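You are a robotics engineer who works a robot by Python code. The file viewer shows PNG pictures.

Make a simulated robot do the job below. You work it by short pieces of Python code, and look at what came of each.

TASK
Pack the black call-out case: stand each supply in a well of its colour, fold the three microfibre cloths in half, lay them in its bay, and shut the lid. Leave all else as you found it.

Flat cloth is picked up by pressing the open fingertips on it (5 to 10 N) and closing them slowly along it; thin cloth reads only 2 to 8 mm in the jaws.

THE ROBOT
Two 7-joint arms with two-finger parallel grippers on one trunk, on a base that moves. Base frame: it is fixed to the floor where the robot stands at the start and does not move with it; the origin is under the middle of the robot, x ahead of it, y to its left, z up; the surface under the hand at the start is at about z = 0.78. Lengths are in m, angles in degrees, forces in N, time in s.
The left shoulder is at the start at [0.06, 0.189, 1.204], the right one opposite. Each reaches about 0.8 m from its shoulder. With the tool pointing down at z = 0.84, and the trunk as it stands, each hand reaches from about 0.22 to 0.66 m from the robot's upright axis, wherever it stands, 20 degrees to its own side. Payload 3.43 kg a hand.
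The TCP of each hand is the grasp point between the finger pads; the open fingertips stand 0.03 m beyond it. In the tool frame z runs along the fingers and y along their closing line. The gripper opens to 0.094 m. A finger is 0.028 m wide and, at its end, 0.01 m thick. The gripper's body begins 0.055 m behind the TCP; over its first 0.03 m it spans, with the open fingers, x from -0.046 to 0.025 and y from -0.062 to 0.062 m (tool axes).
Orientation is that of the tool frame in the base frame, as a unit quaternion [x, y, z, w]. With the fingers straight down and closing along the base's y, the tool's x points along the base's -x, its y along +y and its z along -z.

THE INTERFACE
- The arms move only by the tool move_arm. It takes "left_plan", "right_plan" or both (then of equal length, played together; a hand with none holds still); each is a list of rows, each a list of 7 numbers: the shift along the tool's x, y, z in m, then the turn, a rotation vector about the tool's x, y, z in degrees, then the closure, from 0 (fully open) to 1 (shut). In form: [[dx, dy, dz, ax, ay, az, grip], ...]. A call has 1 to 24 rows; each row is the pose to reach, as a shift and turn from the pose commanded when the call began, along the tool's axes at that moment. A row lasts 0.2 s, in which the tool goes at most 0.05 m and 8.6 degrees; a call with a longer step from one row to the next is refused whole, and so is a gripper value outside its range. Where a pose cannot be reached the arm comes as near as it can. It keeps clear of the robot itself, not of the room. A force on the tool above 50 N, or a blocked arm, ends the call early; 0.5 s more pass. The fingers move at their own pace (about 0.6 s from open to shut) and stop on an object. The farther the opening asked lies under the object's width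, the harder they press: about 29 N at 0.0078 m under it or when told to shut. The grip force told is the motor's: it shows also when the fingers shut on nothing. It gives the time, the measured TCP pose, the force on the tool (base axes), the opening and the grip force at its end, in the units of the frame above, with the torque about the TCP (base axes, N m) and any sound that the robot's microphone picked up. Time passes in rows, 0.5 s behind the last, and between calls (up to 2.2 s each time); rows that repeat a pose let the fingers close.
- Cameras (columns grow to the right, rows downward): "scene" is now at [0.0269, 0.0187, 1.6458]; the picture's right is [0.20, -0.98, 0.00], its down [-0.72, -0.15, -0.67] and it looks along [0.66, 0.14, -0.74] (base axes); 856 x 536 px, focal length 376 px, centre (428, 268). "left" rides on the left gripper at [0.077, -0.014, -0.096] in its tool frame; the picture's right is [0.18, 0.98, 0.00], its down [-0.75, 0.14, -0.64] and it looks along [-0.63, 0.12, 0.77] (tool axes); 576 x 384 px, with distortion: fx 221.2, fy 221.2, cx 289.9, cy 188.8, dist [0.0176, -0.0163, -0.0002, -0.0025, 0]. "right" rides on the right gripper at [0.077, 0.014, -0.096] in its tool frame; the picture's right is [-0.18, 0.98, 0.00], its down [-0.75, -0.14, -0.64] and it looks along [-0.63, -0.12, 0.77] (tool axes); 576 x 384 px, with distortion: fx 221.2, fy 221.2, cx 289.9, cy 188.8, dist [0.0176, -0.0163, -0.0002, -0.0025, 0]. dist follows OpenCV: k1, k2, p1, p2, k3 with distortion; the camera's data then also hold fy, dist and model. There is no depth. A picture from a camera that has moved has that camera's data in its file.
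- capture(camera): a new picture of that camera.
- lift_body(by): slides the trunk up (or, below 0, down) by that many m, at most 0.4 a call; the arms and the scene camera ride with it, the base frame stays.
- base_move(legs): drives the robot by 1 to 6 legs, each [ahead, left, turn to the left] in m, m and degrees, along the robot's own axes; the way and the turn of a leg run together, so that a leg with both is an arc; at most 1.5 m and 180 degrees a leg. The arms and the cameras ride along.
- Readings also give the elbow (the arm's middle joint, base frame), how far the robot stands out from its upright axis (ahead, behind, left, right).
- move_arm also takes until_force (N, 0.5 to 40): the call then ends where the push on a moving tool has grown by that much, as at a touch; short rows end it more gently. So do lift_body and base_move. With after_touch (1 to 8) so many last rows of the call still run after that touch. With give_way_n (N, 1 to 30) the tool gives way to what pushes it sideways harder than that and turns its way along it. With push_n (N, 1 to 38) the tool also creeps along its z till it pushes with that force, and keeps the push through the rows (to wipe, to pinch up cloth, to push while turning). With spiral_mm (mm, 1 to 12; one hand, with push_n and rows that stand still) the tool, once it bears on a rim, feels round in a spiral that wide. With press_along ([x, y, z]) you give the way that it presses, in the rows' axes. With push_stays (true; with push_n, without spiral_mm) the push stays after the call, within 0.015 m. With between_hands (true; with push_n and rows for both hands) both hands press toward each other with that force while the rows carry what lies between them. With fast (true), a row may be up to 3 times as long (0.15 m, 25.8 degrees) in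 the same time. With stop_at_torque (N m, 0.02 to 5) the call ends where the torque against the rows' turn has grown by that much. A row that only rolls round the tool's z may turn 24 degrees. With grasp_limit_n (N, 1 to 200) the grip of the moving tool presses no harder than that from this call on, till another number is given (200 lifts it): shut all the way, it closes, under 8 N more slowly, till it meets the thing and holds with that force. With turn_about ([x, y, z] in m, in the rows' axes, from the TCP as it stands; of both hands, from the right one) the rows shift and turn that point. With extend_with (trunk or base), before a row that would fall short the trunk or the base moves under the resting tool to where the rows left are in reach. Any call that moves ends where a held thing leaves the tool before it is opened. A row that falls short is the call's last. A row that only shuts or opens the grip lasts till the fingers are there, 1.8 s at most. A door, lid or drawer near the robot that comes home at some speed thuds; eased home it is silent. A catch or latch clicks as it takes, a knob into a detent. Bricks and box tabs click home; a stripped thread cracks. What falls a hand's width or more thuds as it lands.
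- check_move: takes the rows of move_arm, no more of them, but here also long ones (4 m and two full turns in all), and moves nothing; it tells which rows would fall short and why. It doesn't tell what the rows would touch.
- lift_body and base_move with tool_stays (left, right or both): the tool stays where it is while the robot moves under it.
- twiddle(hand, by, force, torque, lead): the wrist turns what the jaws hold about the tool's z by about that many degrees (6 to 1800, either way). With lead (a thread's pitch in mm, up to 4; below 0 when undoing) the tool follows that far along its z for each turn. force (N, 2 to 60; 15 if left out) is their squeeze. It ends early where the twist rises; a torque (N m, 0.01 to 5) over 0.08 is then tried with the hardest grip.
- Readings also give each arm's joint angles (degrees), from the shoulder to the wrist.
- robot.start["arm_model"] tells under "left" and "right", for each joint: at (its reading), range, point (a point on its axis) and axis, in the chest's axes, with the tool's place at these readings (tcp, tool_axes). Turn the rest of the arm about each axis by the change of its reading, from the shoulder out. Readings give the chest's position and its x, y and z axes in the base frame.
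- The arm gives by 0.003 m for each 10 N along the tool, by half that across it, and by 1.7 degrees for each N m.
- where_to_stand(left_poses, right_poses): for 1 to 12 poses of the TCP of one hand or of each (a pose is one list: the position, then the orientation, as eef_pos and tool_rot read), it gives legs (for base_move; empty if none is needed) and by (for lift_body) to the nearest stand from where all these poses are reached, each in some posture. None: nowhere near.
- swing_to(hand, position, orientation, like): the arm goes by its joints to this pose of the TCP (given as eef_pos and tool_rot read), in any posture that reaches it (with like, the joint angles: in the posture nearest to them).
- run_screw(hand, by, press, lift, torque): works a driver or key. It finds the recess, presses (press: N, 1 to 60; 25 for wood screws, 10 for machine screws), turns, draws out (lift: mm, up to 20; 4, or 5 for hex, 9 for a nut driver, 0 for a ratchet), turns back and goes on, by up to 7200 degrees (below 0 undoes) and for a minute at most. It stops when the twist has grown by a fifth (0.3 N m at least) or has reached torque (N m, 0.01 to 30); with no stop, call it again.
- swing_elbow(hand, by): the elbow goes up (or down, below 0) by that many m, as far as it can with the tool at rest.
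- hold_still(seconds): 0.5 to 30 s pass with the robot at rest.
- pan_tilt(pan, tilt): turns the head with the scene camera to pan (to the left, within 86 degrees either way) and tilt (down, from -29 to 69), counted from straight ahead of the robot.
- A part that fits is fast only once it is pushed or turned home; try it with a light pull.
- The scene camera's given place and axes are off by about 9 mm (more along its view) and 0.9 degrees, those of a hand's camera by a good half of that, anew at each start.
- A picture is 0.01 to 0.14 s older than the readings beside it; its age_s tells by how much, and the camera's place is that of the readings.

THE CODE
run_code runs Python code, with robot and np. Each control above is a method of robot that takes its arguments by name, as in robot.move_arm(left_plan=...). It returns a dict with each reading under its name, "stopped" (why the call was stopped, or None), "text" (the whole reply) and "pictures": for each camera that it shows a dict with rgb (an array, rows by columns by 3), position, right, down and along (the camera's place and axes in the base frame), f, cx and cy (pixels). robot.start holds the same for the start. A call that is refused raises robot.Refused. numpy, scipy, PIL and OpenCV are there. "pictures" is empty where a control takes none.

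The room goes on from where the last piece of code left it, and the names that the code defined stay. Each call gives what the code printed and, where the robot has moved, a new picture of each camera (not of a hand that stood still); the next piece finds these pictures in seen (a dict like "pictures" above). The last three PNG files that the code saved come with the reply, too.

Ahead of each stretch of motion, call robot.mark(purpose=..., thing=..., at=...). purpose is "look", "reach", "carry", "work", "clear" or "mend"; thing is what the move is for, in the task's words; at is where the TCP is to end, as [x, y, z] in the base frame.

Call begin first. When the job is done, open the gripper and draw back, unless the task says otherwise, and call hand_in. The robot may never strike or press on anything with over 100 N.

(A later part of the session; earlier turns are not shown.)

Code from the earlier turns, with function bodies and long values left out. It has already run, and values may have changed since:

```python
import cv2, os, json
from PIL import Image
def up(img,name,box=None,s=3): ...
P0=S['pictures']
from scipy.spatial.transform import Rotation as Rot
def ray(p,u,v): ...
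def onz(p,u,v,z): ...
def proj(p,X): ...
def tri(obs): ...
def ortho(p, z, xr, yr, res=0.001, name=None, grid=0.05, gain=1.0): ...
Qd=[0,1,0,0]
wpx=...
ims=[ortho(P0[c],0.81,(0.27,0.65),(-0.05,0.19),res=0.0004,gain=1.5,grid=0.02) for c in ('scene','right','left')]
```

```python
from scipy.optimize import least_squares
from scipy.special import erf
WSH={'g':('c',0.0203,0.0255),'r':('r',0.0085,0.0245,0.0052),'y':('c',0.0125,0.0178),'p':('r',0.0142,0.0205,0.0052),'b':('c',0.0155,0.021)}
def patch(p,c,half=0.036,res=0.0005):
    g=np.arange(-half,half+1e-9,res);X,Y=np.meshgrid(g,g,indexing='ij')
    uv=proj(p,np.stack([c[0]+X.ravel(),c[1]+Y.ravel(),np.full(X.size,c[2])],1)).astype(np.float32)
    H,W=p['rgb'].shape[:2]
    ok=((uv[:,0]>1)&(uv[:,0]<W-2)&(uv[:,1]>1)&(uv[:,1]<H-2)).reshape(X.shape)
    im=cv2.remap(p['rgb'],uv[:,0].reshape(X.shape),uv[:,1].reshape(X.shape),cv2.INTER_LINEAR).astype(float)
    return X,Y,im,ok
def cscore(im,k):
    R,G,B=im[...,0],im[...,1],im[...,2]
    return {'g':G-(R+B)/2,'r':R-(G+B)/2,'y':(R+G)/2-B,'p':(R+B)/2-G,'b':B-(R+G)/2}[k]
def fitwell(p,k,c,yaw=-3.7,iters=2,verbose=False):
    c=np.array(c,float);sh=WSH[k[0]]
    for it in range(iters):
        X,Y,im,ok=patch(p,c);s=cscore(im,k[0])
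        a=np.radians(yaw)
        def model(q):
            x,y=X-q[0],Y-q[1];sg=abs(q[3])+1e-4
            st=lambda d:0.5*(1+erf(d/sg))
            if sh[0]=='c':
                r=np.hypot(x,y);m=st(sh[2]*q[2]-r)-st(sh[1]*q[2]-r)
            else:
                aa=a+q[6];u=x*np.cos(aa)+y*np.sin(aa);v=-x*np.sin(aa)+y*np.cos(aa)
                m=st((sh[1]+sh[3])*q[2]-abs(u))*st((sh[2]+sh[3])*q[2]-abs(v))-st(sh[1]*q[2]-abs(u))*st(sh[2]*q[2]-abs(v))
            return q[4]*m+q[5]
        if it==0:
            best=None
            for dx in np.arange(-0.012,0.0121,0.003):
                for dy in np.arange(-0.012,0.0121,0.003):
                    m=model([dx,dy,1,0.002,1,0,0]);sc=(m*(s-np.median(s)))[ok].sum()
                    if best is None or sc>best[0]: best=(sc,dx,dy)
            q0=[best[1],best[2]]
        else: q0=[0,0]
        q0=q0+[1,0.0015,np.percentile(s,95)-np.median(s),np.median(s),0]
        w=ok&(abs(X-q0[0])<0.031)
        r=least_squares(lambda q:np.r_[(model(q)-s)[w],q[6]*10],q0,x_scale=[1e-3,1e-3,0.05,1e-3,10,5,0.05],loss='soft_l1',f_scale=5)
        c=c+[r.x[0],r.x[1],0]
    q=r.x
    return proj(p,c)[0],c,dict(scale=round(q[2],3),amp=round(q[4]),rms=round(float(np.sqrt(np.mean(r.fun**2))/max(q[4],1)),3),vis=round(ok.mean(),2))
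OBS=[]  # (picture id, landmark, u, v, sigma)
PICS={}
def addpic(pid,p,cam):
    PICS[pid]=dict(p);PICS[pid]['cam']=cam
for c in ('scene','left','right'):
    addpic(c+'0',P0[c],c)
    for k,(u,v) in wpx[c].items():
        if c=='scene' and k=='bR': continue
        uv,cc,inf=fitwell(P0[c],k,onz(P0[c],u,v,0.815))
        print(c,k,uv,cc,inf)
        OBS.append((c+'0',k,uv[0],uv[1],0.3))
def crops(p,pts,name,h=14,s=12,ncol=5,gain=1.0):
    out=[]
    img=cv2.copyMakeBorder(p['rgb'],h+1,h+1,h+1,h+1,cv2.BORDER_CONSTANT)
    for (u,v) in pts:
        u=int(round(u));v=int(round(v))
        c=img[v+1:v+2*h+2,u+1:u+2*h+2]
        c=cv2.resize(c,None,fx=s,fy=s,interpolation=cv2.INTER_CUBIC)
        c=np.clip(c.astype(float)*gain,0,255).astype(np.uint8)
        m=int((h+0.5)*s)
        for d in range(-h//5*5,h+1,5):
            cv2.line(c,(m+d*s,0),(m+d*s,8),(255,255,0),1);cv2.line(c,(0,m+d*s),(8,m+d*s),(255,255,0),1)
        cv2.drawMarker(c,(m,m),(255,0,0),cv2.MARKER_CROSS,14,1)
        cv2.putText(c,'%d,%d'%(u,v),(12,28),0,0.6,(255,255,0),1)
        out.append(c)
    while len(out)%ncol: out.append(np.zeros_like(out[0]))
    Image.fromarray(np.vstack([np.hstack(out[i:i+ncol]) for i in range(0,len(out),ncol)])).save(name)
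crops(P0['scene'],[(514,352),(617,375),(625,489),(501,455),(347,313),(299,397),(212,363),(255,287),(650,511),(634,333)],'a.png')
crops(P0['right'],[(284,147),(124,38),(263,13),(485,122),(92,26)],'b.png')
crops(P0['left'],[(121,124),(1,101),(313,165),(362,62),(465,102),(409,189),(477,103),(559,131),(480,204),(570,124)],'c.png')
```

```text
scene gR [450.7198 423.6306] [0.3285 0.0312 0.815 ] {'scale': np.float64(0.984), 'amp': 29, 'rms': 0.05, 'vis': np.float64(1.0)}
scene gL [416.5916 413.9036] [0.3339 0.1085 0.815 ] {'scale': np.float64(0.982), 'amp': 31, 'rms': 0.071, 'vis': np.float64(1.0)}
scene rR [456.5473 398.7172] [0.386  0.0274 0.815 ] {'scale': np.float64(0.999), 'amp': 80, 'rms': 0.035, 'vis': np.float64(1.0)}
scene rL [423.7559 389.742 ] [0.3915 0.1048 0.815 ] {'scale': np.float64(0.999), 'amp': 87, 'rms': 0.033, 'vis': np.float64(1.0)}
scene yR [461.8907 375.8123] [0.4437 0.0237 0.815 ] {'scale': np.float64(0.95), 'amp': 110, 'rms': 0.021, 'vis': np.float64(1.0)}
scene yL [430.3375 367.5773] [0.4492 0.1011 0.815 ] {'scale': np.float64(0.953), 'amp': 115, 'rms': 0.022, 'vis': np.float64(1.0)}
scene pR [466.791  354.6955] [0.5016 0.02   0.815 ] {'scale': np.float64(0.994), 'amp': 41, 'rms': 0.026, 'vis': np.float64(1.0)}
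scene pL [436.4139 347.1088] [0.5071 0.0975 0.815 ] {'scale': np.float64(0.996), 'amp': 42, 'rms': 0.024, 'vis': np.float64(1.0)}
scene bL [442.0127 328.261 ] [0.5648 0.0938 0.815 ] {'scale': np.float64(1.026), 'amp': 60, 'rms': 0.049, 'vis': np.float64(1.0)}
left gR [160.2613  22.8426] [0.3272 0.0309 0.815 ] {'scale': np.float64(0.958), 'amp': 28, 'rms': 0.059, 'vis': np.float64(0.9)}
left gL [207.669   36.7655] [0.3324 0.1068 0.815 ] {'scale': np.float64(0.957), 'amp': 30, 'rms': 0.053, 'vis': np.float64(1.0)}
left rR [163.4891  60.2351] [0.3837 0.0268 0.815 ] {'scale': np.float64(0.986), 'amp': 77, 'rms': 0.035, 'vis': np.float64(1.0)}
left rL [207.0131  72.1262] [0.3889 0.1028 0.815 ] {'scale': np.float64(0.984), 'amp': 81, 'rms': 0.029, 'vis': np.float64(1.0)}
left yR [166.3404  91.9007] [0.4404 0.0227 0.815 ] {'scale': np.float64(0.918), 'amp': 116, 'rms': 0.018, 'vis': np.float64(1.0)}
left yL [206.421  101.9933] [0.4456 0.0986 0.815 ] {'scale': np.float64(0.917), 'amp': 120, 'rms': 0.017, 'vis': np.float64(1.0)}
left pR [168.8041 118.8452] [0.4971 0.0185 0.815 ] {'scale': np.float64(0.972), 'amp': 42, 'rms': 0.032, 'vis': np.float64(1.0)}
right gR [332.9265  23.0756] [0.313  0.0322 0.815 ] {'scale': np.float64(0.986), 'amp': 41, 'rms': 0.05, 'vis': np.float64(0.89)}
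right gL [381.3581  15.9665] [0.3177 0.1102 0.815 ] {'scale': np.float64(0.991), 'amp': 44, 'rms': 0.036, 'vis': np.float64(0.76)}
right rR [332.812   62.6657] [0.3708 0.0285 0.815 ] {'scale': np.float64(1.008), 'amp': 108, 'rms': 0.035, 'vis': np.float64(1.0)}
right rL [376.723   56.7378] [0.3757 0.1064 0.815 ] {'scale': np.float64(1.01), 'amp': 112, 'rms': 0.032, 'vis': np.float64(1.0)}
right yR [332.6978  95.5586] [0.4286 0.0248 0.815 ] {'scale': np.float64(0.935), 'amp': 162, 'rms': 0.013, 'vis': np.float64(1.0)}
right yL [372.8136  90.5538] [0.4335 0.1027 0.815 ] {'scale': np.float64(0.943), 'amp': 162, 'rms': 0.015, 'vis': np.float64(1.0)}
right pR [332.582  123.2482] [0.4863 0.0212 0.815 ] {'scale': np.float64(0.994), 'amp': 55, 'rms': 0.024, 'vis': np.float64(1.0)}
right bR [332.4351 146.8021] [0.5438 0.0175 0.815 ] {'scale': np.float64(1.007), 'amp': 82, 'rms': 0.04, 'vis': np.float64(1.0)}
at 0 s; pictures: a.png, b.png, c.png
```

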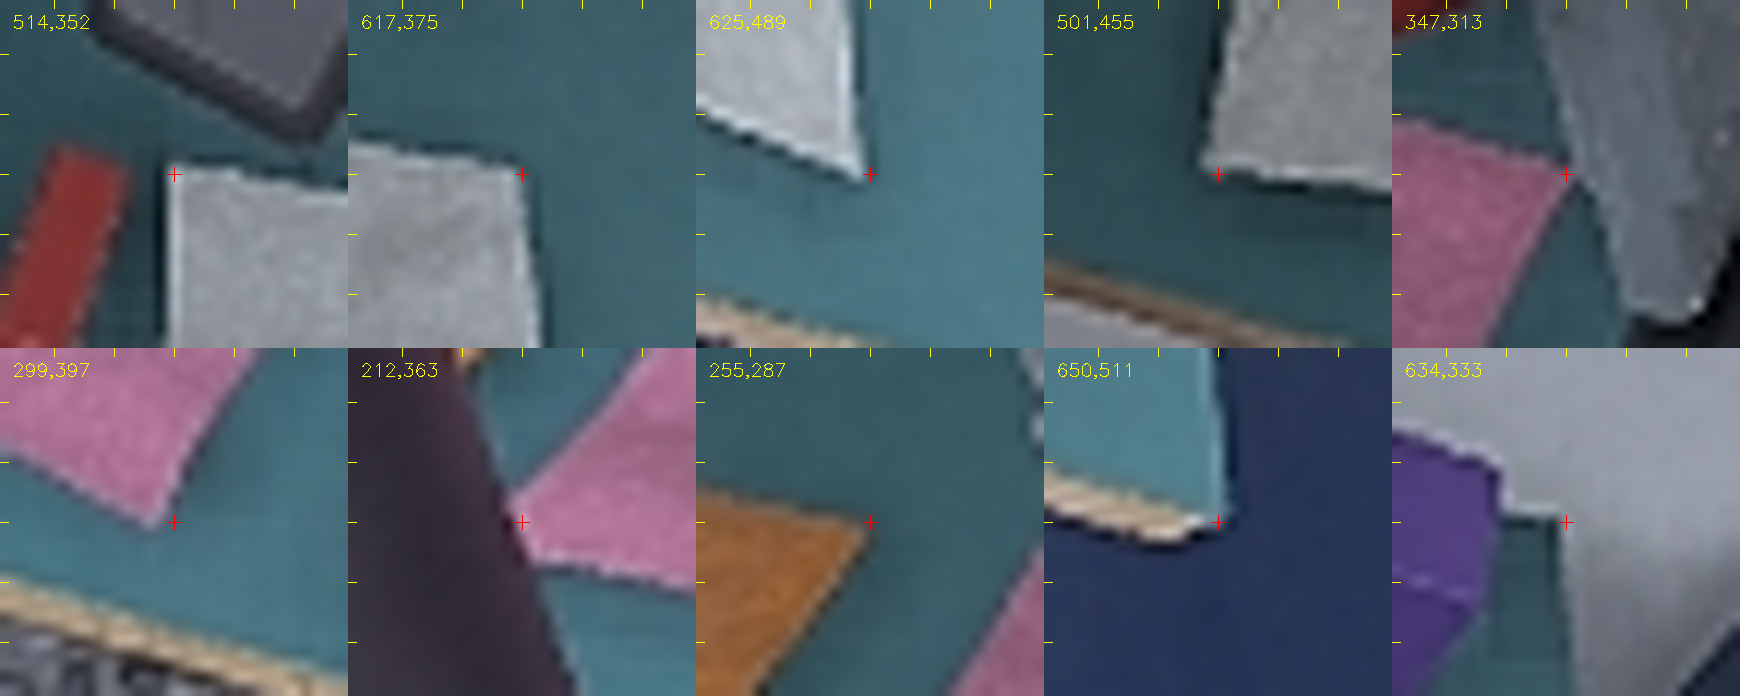

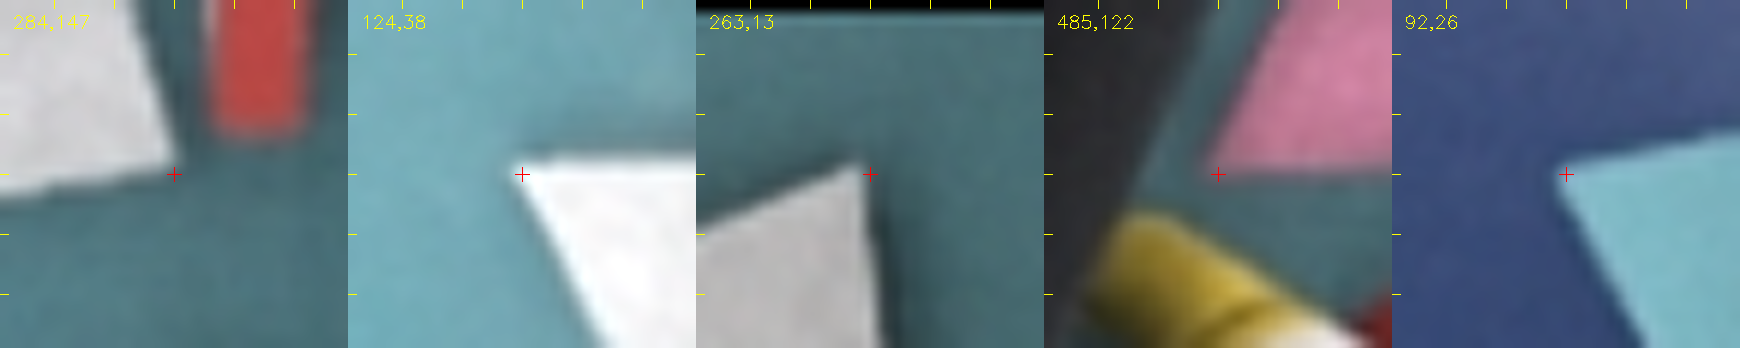

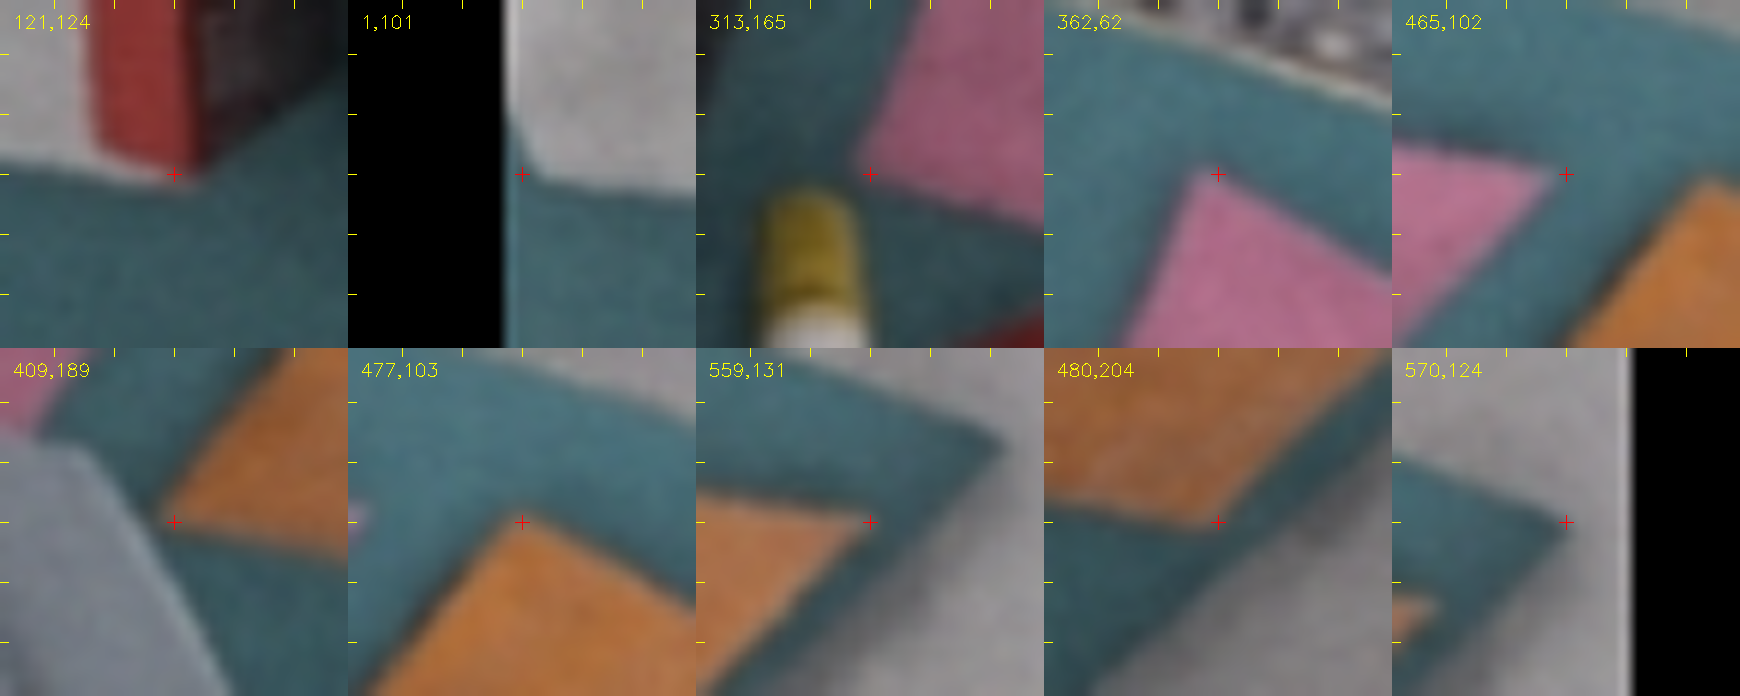

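```python
man={'scene0':{'wFL':(513.3,351.1),'wFR':(616.9,374.9),'wNR':(624.6,489.6),'wNL':(499.6,454.4),'kFR':(347.6,312.6),'kNR':(297.4,397.6),'oFR':(255.0,287.2),'tNR':(650.7,510.2),'tFR':(633.3,332.8)},
'right0':{'wFL':(284.3,146.2),'wNR':(122.9,36.6),'wNL':(262.2,11.6),'kFR':(483.5,122.5),'tNR':(91.0,25.4)},
'left0':{'wFR':(2.5,101.3),'kFR':(311.3,164.5),'kNR':(360.3,61.0),'kNL':(464.5,101.7),'oFR':(407.4,189.2),'oNR':(476.5,101.7),'oNL':(559,130.6),'oFL':(479.5,205),'tNL':(570.7,124.8)}}
for pid,d in man.items():
    for k,(u,v) in d.items(): OBS.append((pid,k,u,v,0.5))
CAL={c:np.zeros(6) for c in ('scene','left','right')}
def corr(p,q,e=None):
    R=np.stack([p['right'],p['down'],p['along']],1)
    U,_,Vt=np.linalg.svd(R);R=U@Vt
    pos=np.array(p['position'])+R@q[:3];R=R@Rot.from_rotvec(q[3:]).as_matrix()
    if e is not None:
        pos=pos+e[:3];R=Rot.from_rotvec(e[3:]).as_matrix()@R
    o=dict(p);o['position']=pos;o['right'],o['down'],o['along']=R[:,0],R[:,1],R[:,2];return o
ROW={'g':0,'r':1,'y':2,'p':3,'b':4}
def wellpos(cs,k):
    a=cs[3];u=ROW[k[0]]*cs[4];v=(cs[5] if k[1]=='L' else 0)
    return np.array([cs[0]+u*np.cos(a)-v*np.sin(a),cs[1]+u*np.sin(a)+v*np.cos(a),cs[2]])
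iswell=lambda k:len(k)==2 and k[0] in ROW and k[1] in 'LR'
CASE=np.array([0.32,0.031,0.815,np.radians(-3.8),0.0575,0.077]);LM={};PE={};ZT=0.78;ZTP=(0.78,0.004)
def BA(verbose=True):
    global CASE,ZT
    pids=sorted(set(o[0] for o in OBS));lms=sorted(set(o[1] for o in OBS if not iswell(o[1])))
    for k in lms:
        if k not in LM:
            o=[o for o in OBS if o[1]==k][0];LM[k]=onz(PICS[o[0]],o[2],o[3],0.78)
    cams=['scene','left','right']
    x0=np.r_[np.concatenate([CAL[c] for c in cams]),CASE,ZT,np.concatenate([PE.get(p,np.zeros(6)) for p in pids]),np.concatenate([LM[k] for k in lms])]
    def un(x):
        cal={c:x[6*i:6*i+6] for i,c in enumerate(cams)};cs=x[18:24];zt=x[24]
        pe={p:x[25+6*i:31+6*i] for i,p in enumerate(pids)};n=25+6*len(pids)
        lm={k:x[n+3*i:n+3*i+3] for i,k in enumerate(lms)};return cal,cs,zt,pe,lm
    byp={p:[o for o in OBS if o[0]==p] for p in pids}
    def f(x,rep=False):
        cal,cs,zt,pe,lm=un(x);r=[]
        for p in pids:
            cam=PICS[p]['cam'];pp=corr(PICS[p],cal[cam],pe[p])
            X=np.array([wellpos(cs,o[1]) if iswell(o[1]) else lm[o[1]] for o in byp[p]])
            d=proj(pp,X)-np.array([o[2:4] for o in byp[p]])
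            if rep: print(p,'rms px %.2f'%np.sqrt((d**2).mean()),'pose err mm/deg',np.round(pe[p][:3]*1000,1),np.round(np.degrees(pe[p][3:]),2))
            r.append((d/np.array([o[4] for o in byp[p]])[:,None]).ravel())
            sp=PICS[p].get('sp',0.0015)
            r.append(pe[p]/np.r_[[sp]*3,[np.radians(PICS[p].get('sr',0.2))]*3])
        for c in cams:
            s=1 if c=='scene' else 0.55
            r.append(cal[c]/np.r_[[0.005*s]*2,0.008*s,[np.radians(0.6*s)]*3])
        r.append([(zt-ZTP[0])/ZTP[1]])
        for k in lms:
            if k[0] in 'wko': r.append([(lm[k][2]-zt-0.002)/0.002])
            if k[0]=='t': r.append([(lm[k][2]-zt)/0.0005])
        return np.concatenate(r)
    res=least_squares(f,x0,x_scale='jac',loss='soft_l1',f_scale=2.5)
    cal,cs,zt,pe,lm=un(res.x);CAL.update(cal);CASE=cs.copy();ZT=zt;PE.update(pe);LM.update(lm)
    if verbose:
        f(res.x,True)
        for c in cams: print(c,np.round(CAL[c][:3]*1000,1),np.round(np.degrees(CAL[c][3:]),2))
        print('case',CASE,np.degrees(CASE[3]),'zt',ZT)
def CP(pid): return corr(PICS[pid],CAL[PICS[pid]['cam']],PE.get(pid))
BA()
for k,v in LM.items(): print(k,v)
up(P0['scene']['rgb'],'a.png',(480,300,650,390),10)
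up(P0['right']['rgb'],'b.png',(200,100,330,210),10)
up(P0['left']['rgb'],'c.png',(0,85,150,180),10)
```

```text
left0 rms px 0.08 pose err mm/deg [-0.5  0.2  0.4] [0.03 0.08 0.03]
right0 rms px 0.08 pose err mm/deg [ 0.6 -0.4 -0.5] [-0.06 -0.06 -0.06]
scene0 rms px 0.12 pose err mm/deg [-0.1  0.2 -0. ] [-0.04  0.04 -0.  ]
scene [-2.1  1.2 -1. ] [-0.44  0.21 -0.15]
left [ 1.1 -0.3 -5.4] [0.21 0.16 0.03]
right [-0.9  0.6 10. ] [-0.21 -0.21  0.03]
case [ 0.3223  0.0276  0.8073 -0.0666  0.058   0.078 ] -3.8131877360565984 zt 0.7816062186583397
kFR [0.5691 0.3568 0.7835]
kNL [0.345  0.6466 0.7836]
kNR [0.3149 0.3898 0.7839]
oFL [0.6174 0.9126 0.7836]
oFR [0.5994 0.6546 0.7836]
oNL [0.3574 0.9292 0.7836]
oNR [0.3397 0.6731 0.7836]
tFR [ 0.6677 -0.4122  0.7816]
tNL [0.3382 0.9492 0.7816]
tNR [ 0.2485 -0.3839  0.7816]
wFL [ 0.5444 -0.1003  0.7836]
wFR [ 0.5313 -0.3533  0.7835]
wNL [ 0.2877 -0.0849  0.7845]
wNR [ 0.2748 -0.338   0.7834]
at 0 s; pictures: a.png, b.png, c.png
```

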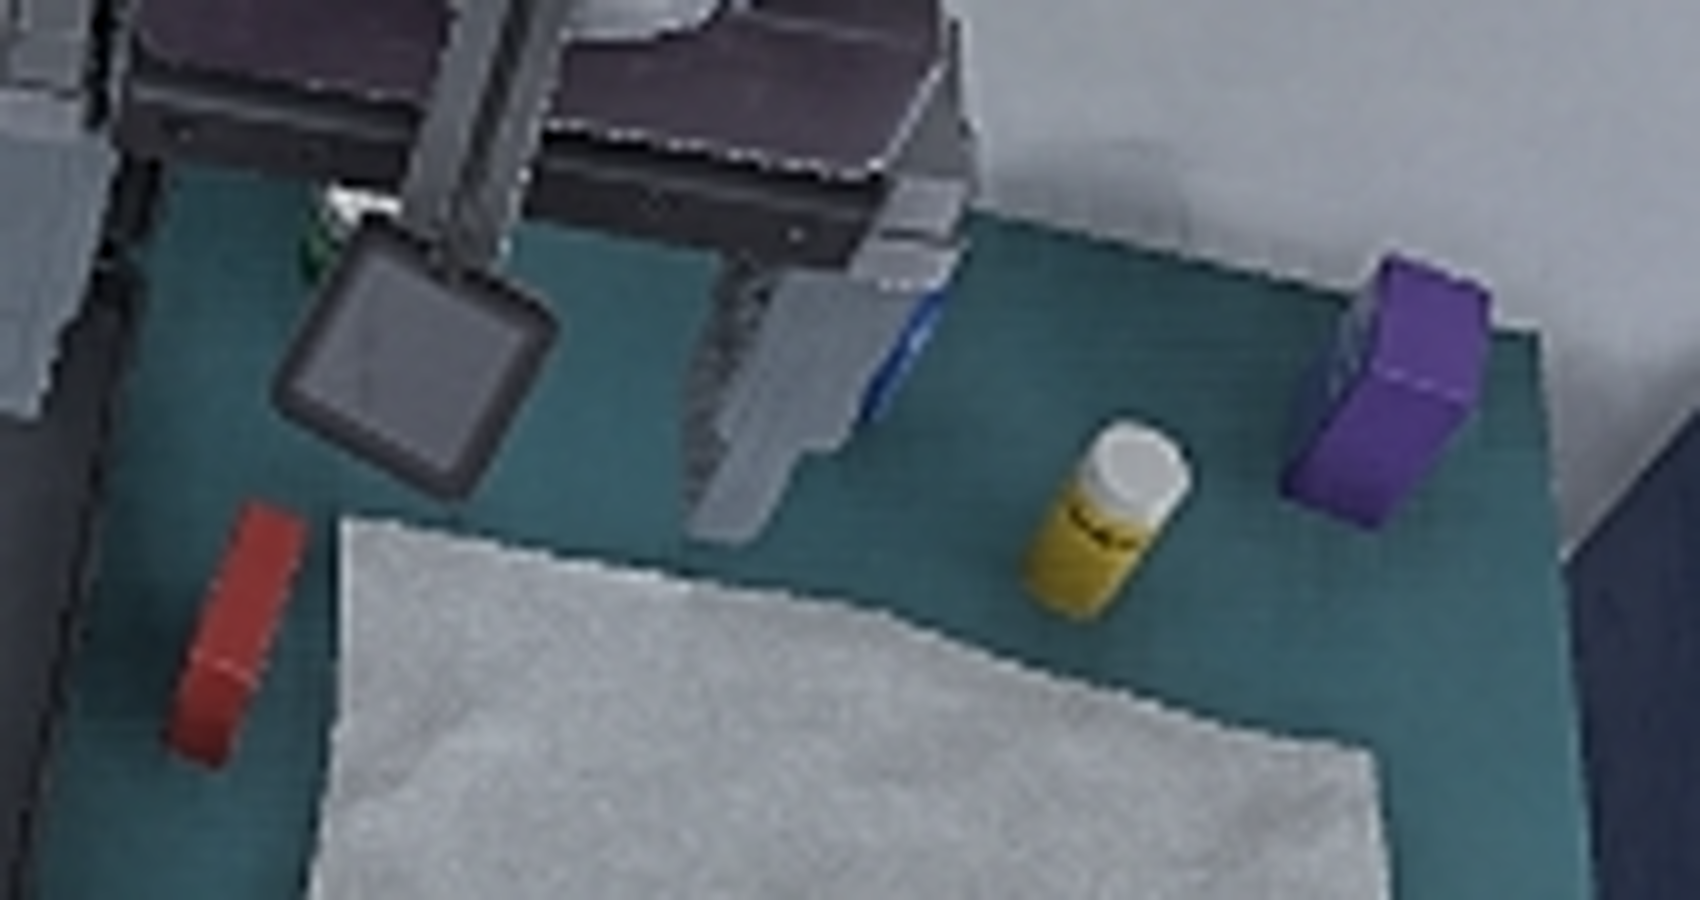

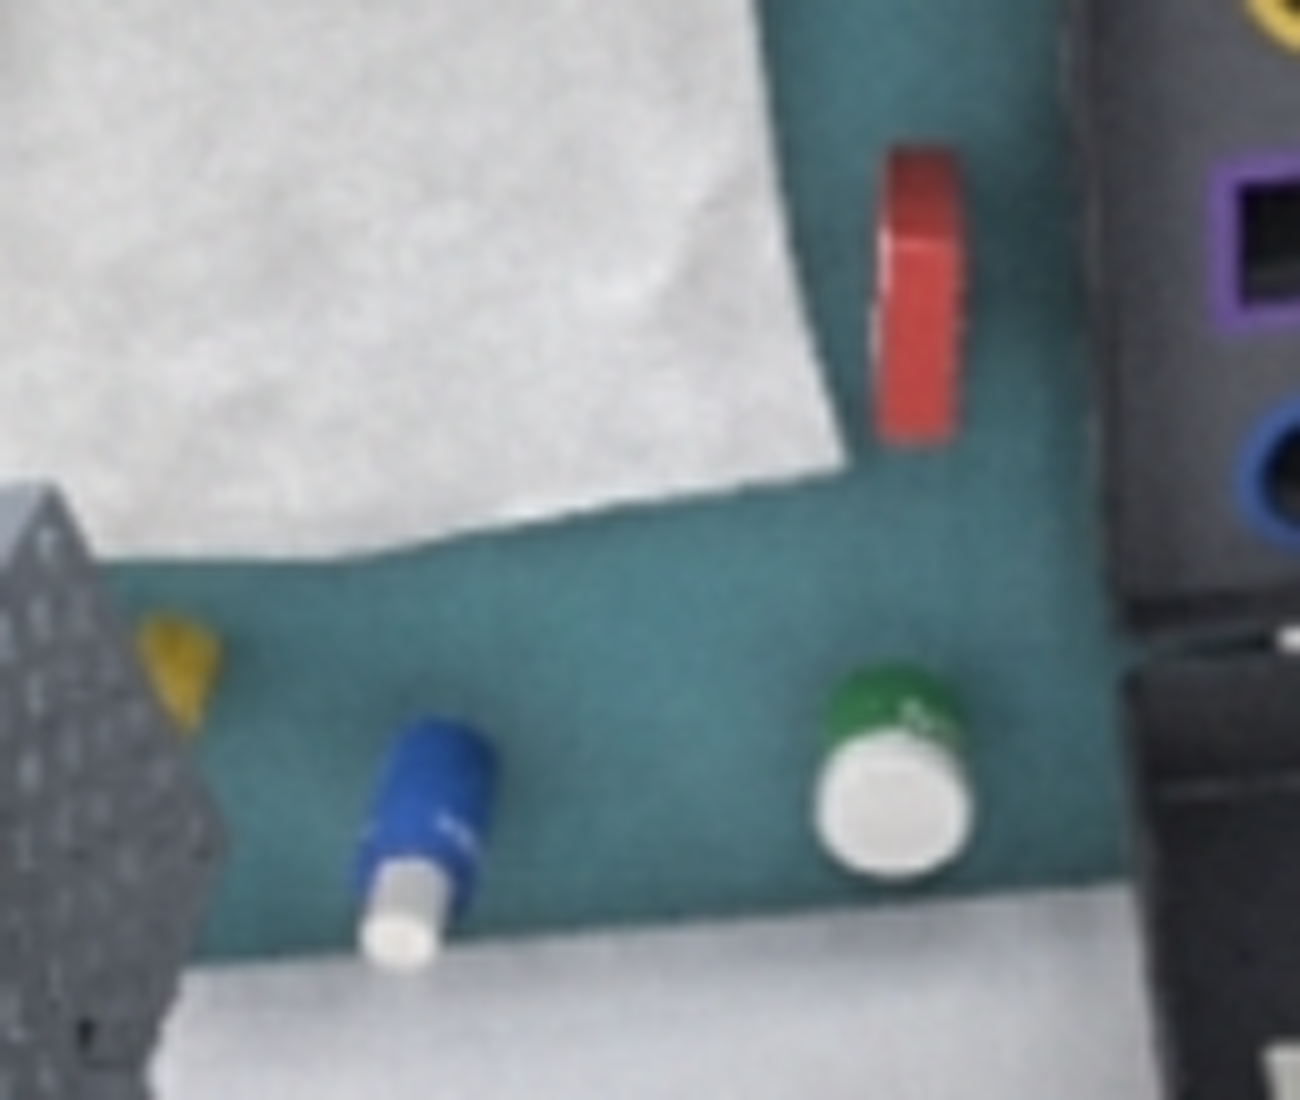

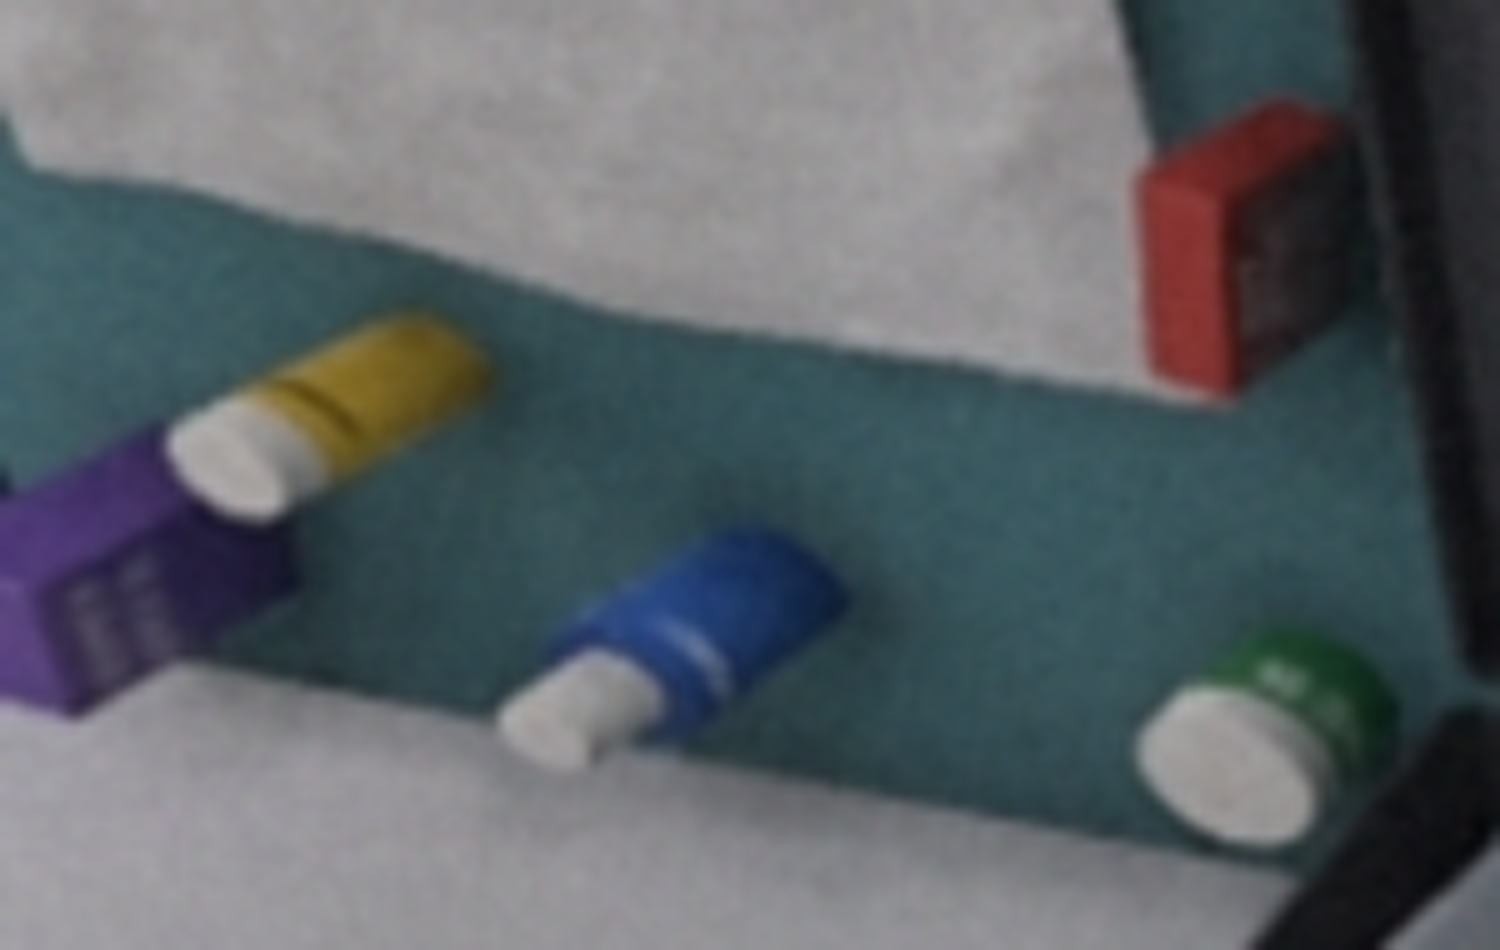

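```python
def zp(pid,off,s):
    return lambda X,Y:(CP(pid),off[0]+(X+0.5)/s-0.5,off[1]+(Y+0.5)/s-0.5)
s_=zp('scene0',(480,300),10);r_=zp('right0',(200,100),10);l_=zp('left0',(0,85),10)
l2=zp('left0',(270,130),9);r2=zp('right0',(450,100),9)
T={'green R':[r_(893,808),l_(1228,765)],'blue R':[r_(398,942),l_(543,735)],'yel R':[s_(1138,468),l_(226,468)],
'redR FL':[s_(252,502),r_(953,443),l_(1233,400)],'redR FR':[s_(308,518),r_(875,443),l_(1148,385)],'redR NR':[s_(252,680),r_(884,240),l_(1138,182)],'redR NL':[s_(197,665),r_(960,240),l_(1218,197)],
'purR FL':[s_(1390,253),l_(78,718)],'purR NL':[s_(1370,370),l_(28,585)],
'yel L':[l2(352,475),r2(397,382)],'green L':[l2(708,600),r2(810,410)],
'redL a':[l2(438,570),r2(470,470)],'redL b':[l2(590,510),r2(660,340)],'redL c':[l2(600,540),r2(690,368)],'redL d':[l2(460,603),r2(495,497)],'redL bot':[l2(550,410),r2(518,248)],
'purL':[l2(288,745),r2(345,643)]}
for k,v in T.items(): print(k,*tri(v))
for a in [(1283,492),(1378,530)]: print('purR bottom',onz(*s_(*a),ZT))
for a in [(252,512),(322,522)]: print('purL bottom',onz(*l2(*a),ZT))
for z in (0.845,0.85):
  print([onz(*s_(*a),z) for a in [(1390,253),(1492,292),(1473,400),(1370,370)]])
  print([onz(*l2(*a),z) for a in [(262,645),(338,665),(288,745),(215,722)]])
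up(P0['scene']['rgb'],'a.png',(310,180,530,460),5)
up(np.clip(P0['right']['rgb']*1.6,0,255).astype(np.uint8),'b.png',(290,0,576,330),4)
up(np.clip(P0['left']['rgb']*1.8,0,255).astype(np.uint8),'c.png',(30,0,350,310),4)
```

```text
green R [ 0.6219 -0.1044  0.8199] [0.0006, 0.0006]
blue R [ 0.6146 -0.2273  0.8533] [0.0006, 0.0006]
yel R [ 0.5663 -0.2831  0.8365] [0.0002, 0.0002]
redR FL [ 0.5178 -0.0719  0.827 ] [0.0011, 0.0014, 0.0007]
redR FR [ 0.5154 -0.0871  0.8283] [0.0006, 0.0006, 0.0006]
redR NR [ 0.4703 -0.0766  0.8275] [0.0006, 0.0005, 0.001]
redR NL [ 0.4719 -0.0624  0.8272] [0.0013, 0.0013, 0.0001]
purR FL [ 0.6397 -0.3492  0.8411] [0.0005, 0.0005]
purR NL [ 0.6024 -0.3397  0.8417] [0.0004, 0.0004]
yel L [0.5873 0.3496 0.8383] [0.0002, 0.0002]
green L [0.6263 0.4734 0.8229] [0.0001, 0.0001]
redL a [0.6241 0.3859 0.8298] [0.0, 0.0]
redL b [0.5999 0.4269 0.8209] [0.0002, 0.0002]
redL c [0.6042 0.4302 0.8286] [0.0005, 0.0005]
redL d [0.6344 0.3957 0.8302] [0.0007, 0.0007]
redL bot [0.5935 0.4186 0.781 ] [0.0005, 0.0005]
purL [0.6533 0.3451 0.8686] [0.0093, 0.0093]
purR bottom [ 0.6033 -0.34    0.7816]
purR bottom [ 0.5969 -0.3629  0.7816]
purL bottom [0.651  0.3363 0.7816]
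purL bottom [0.6509 0.3595 0.7816]
[array([ 0.6374, -0.3475,  0.845 ]), array([ 0.6306, -0.3711,  0.845 ]), array([ 0.597, -0.362,  0.845]), array([ 0.6006, -0.3383,  0.845 ])]
[array([0.6499, 0.3371, 0.845 ]), array([0.6538, 0.3614, 0.845 ]), array([0.6903, 0.3543, 0.845 ]), array([0.6845, 0.3299, 0.845 ])]
[array([ 0.6336, -0.3452,  0.85  ]), array([ 0.6268, -0.3686,  0.85  ]), array([ 0.5934, -0.3596,  0.85  ]), array([ 0.597, -0.336,  0.85 ])]
[array([0.6454, 0.336 , 0.85  ]), array([0.6492, 0.3599, 0.85  ]), array([0.6853, 0.3529, 0.85  ]), array([0.6795, 0.3288, 0.85  ])]
at 0 s; pictures: a.png, b.png, c.png
```

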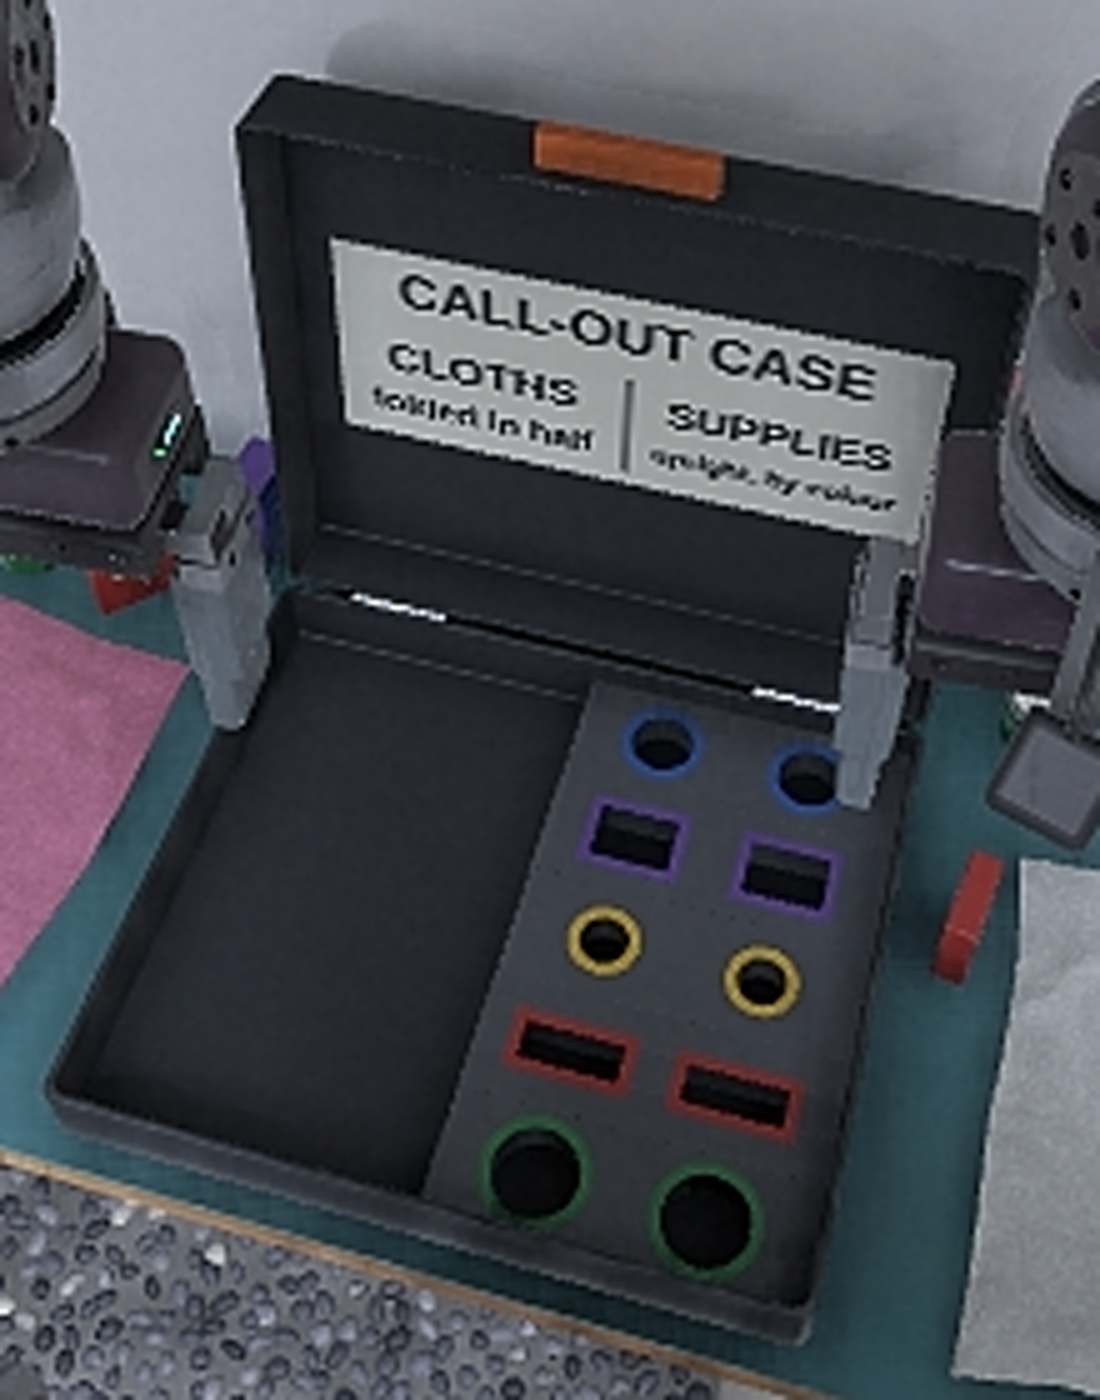

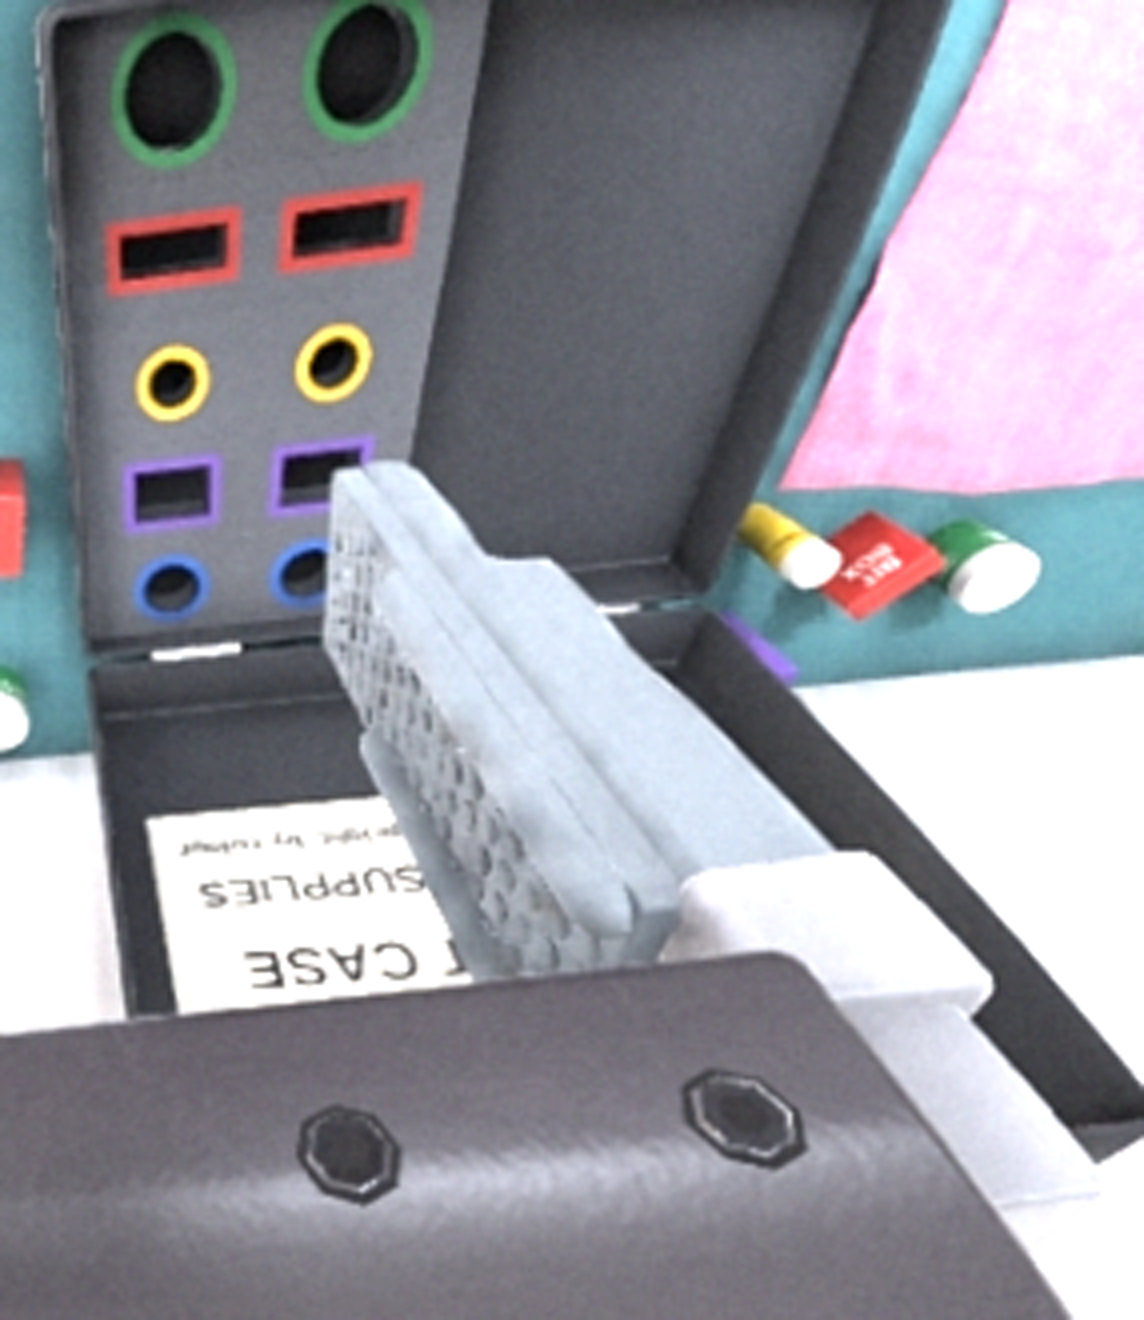

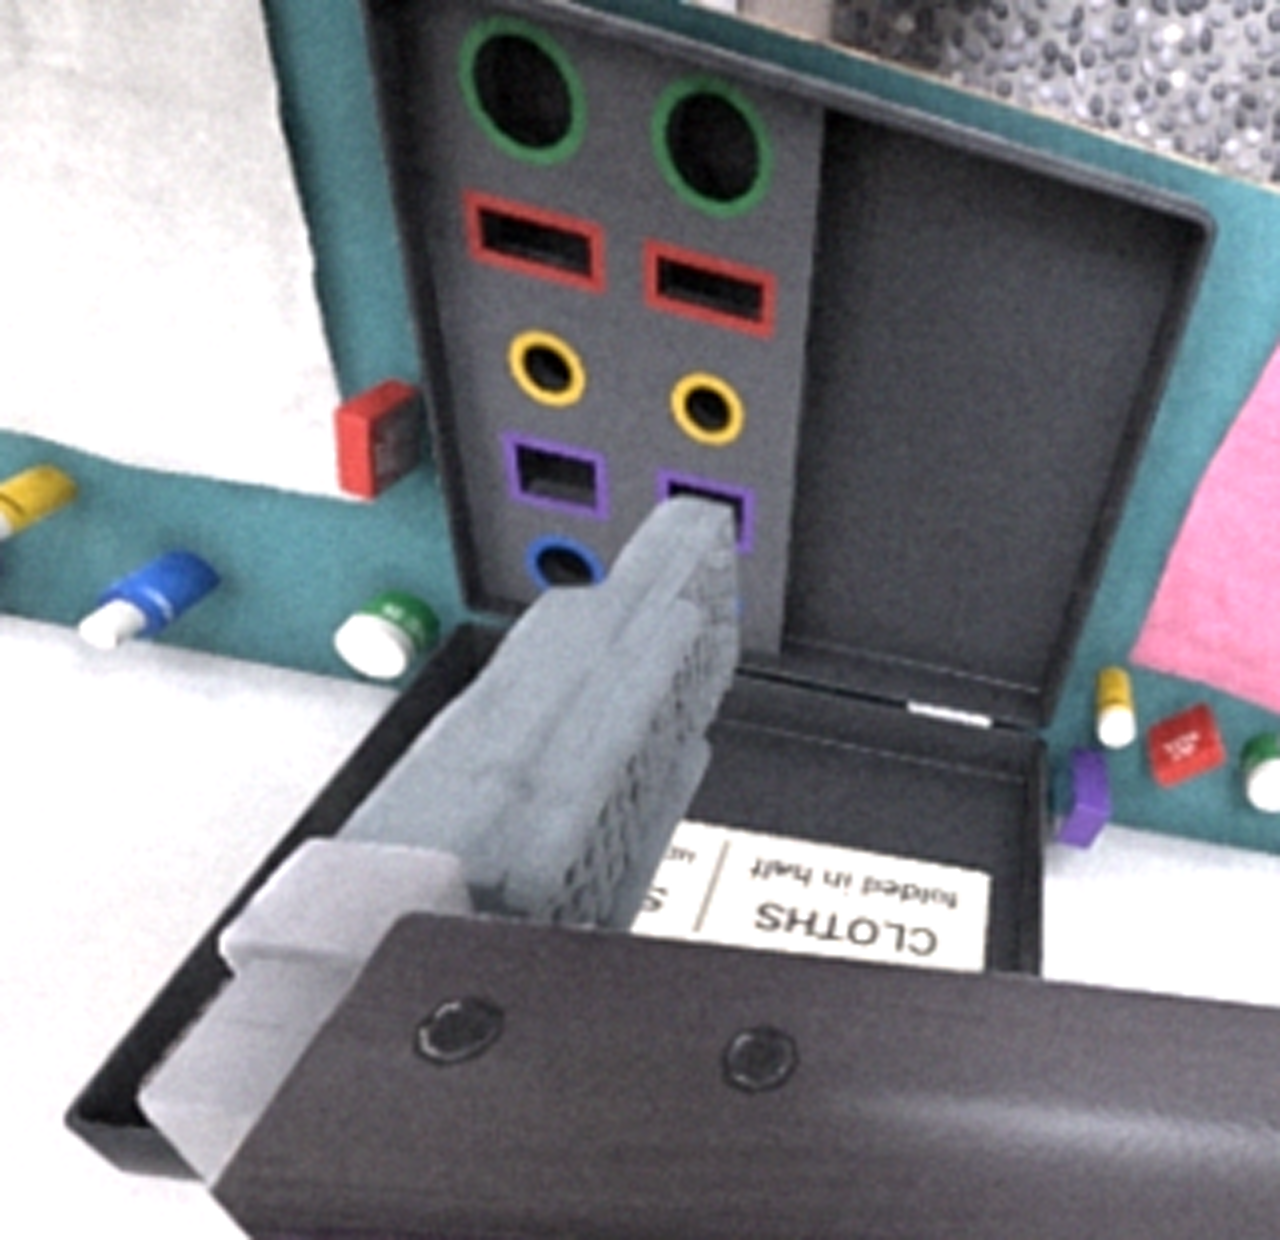

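```python
s3=zp('scene0',(310,180),5);r3=zp('right0',(290,0),4);l3=zp('left0',(30,0),4)
def tocase(X):
    a=CASE[3];d=np.array(X)[:2]-CASE[:2];return np.array([d[0]*np.cos(a)+d[1]*np.sin(a),-d[0]*np.sin(a)+d[1]*np.cos(a),X[2]])
def fromcase(u,v,z):
    a=CASE[3];return np.array([CASE[0]+u*np.cos(a)-v*np.sin(a),CASE[1]+u*np.sin(a)+v*np.cos(a),z])
T={'rim NL':[s3(47,1088),l3(1214,220)],'rim NR':[s3(807,1322),r3(42,12)],'rim FL':[s3(287,590),l3(1047,728),r3(716,590)],'rim FR':[s3(920,735),l3(467,610),r3(88,650)],
'hingeL l':[s3(352,597),l3(990,722),r3(636,607)],'hingeL r':[s3(445,616),l3(908,708)],'hingeR l':[s3(755,692),r3(241,648)],
'lid rim TL':[s3(237,128),r3(1068,1130)],'lid rim BL':[s3(290,575),l3(1045,740),r3(712,612)],'lid inner BL':[s3(315,525),l3(1027,782),r3(678,668)],
'label BL':[s3(348,422),l3(988,872)],'label BR':[s3(918,545),r3(147,818)],'foam FL':[s3(592,682),l3(780,652)],'bay FL':[s3(298,632),l3(1040,690),r3(672,560)]}
for k,v in T.items():
    X,e=tri(v);print(k,X,'case',tocase(X),e)
# lid top right rim: on the side plane v = const
def onv(ob,v):
    o,d=ray(*ob);a=CASE[3];n=np.array([-np.sin(a),np.cos(a),0]);t=(v-(o-np.r_[CASE[:2],0])@n)/(d@n);return o+t*d
print('lid TR',tocase(onv(l3(66,1120),-0.052)),tocase(onv(l3(125,1172),-0.052)))
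print('lid TL',tocase(onv(s3(237,128),0.302)),tocase(onv(s3(275,75),0.302)))
for k in LM: print(k,tocase(LM[k]))
for n,X in {'purL':[0.67,0.346,0.84],'yelL':[0.5873,0.3496,0.838],'redL':[0.616,0.41,0.83],'greenL':[0.6263,0.4734,0.82],'greenR':[0.6219,-0.1044,0.82],'redR':[0.494,-0.0745,0.827]}.items(): print(n,tocase(X))
# wall corner (vertical line) from scene picture
print(onz(CP('left0'),455,232,ZT),tocase(onz(CP('left0'),455,232,ZT)))
up(P0['scene']['rgb'],'a.png',(600,300,760,400),8)
up(P0['left']['rgb'],'b.png',(400,100,576,384),5)
```

```text
rim NL [0.309  0.3234 0.8327] case [-0.0329  0.2943  0.8327] [0.0011, 0.0011]
rim NR [ 0.287  -0.0213  0.8153] case [-0.032  -0.0511  0.8153] [0.0003, 0.0003]
rim FL [0.5979 0.3064 0.8304] case [0.2565 0.2965 0.8304] [0.0012, 0.0013, 0.0009]
rim FR [ 0.5805 -0.0405  0.8219] case [ 0.2621 -0.0508  0.8219] [0.0013, 0.0016, 0.0029]
hingeL l [0.6065 0.2714 0.8224] case [0.2674 0.2621 0.8224] [0.0004, 0.0006, 0.0004]
hingeL r [0.6023 0.2179 0.8262] case [0.2667 0.2085 0.8262] [0.0005, 0.0005]
hingeR l [0.5829 0.0463 0.8344] case [0.2587 0.036  0.8344] [0.0006, 0.0006]
lid rim TL [0.6695 0.3134 1.0986] case [0.3274 0.3083 1.0986] [0.0092, 0.0092]
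lid rim BL [0.6091 0.3074 0.8309] case [0.2676 0.2983 0.8309] [0.0014, 0.0006, 0.0016]
lid inner BL [0.6498 0.3041 0.827 ] case [0.3084 0.2977 0.827 ] [0.0025, 0.0007, 0.0019]
label BL [0.6576 0.2813 0.9069] case [0.3176 0.2754 0.9069] [0.0002, 0.0002]
label BR [ 0.6301 -0.022   0.9148] case [ 0.3104 -0.029   0.9148] [0.0007, 0.0007]
foam FL [0.5897 0.1341 0.8059] case [0.2597 0.124  0.8059] [0.0002, 0.0002]
bay FL [0.5961 0.3023 0.7949] case [0.2549 0.2923 0.7949] [0.0002, 0.0005, 0.0005]
lid TR [ 0.2927 -0.052   1.1206] [ 0.3407 -0.052   1.1171]
lid TL [0.3009 0.302  1.112 ] [0.3449 0.302  1.1091]
kFR [0.2243 0.3449 0.7835]
kNL [-0.0186  0.6192  0.7836]
kNR [-0.0315  0.3609  0.7839]
oFL [0.2355 0.9027 0.7836]
oFR [0.2347 0.644  0.7836]
oNL [-0.025   0.9019  0.7836]
oNR [-0.0256  0.6452  0.7836]
tFR [ 0.3739 -0.4159  0.7816]
tNL [-0.0455  0.9206  0.7816]
tNR [-0.0463 -0.4155  0.7816]
wFL [ 0.2301 -0.1128  0.7836]
wFR [ 0.2338 -0.3662  0.7835]
wNL [-0.0271 -0.1145  0.7845]
wNR [-0.0232 -0.3679  0.7834]
purL [0.3257 0.3408 0.84  ]
yelL [0.243  0.3389 0.838 ]
redL [0.2676 0.4011 0.83  ]
greenL [0.2737 0.465  0.82  ]
greenR [ 0.3077 -0.1118  0.82  ]
redR [ 0.1781 -0.0905  0.827 ]
[0.7517 0.9267 0.7816] [0.3686 0.9257 0.7816]
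at 0 s; pictures: a.png, b.png
```

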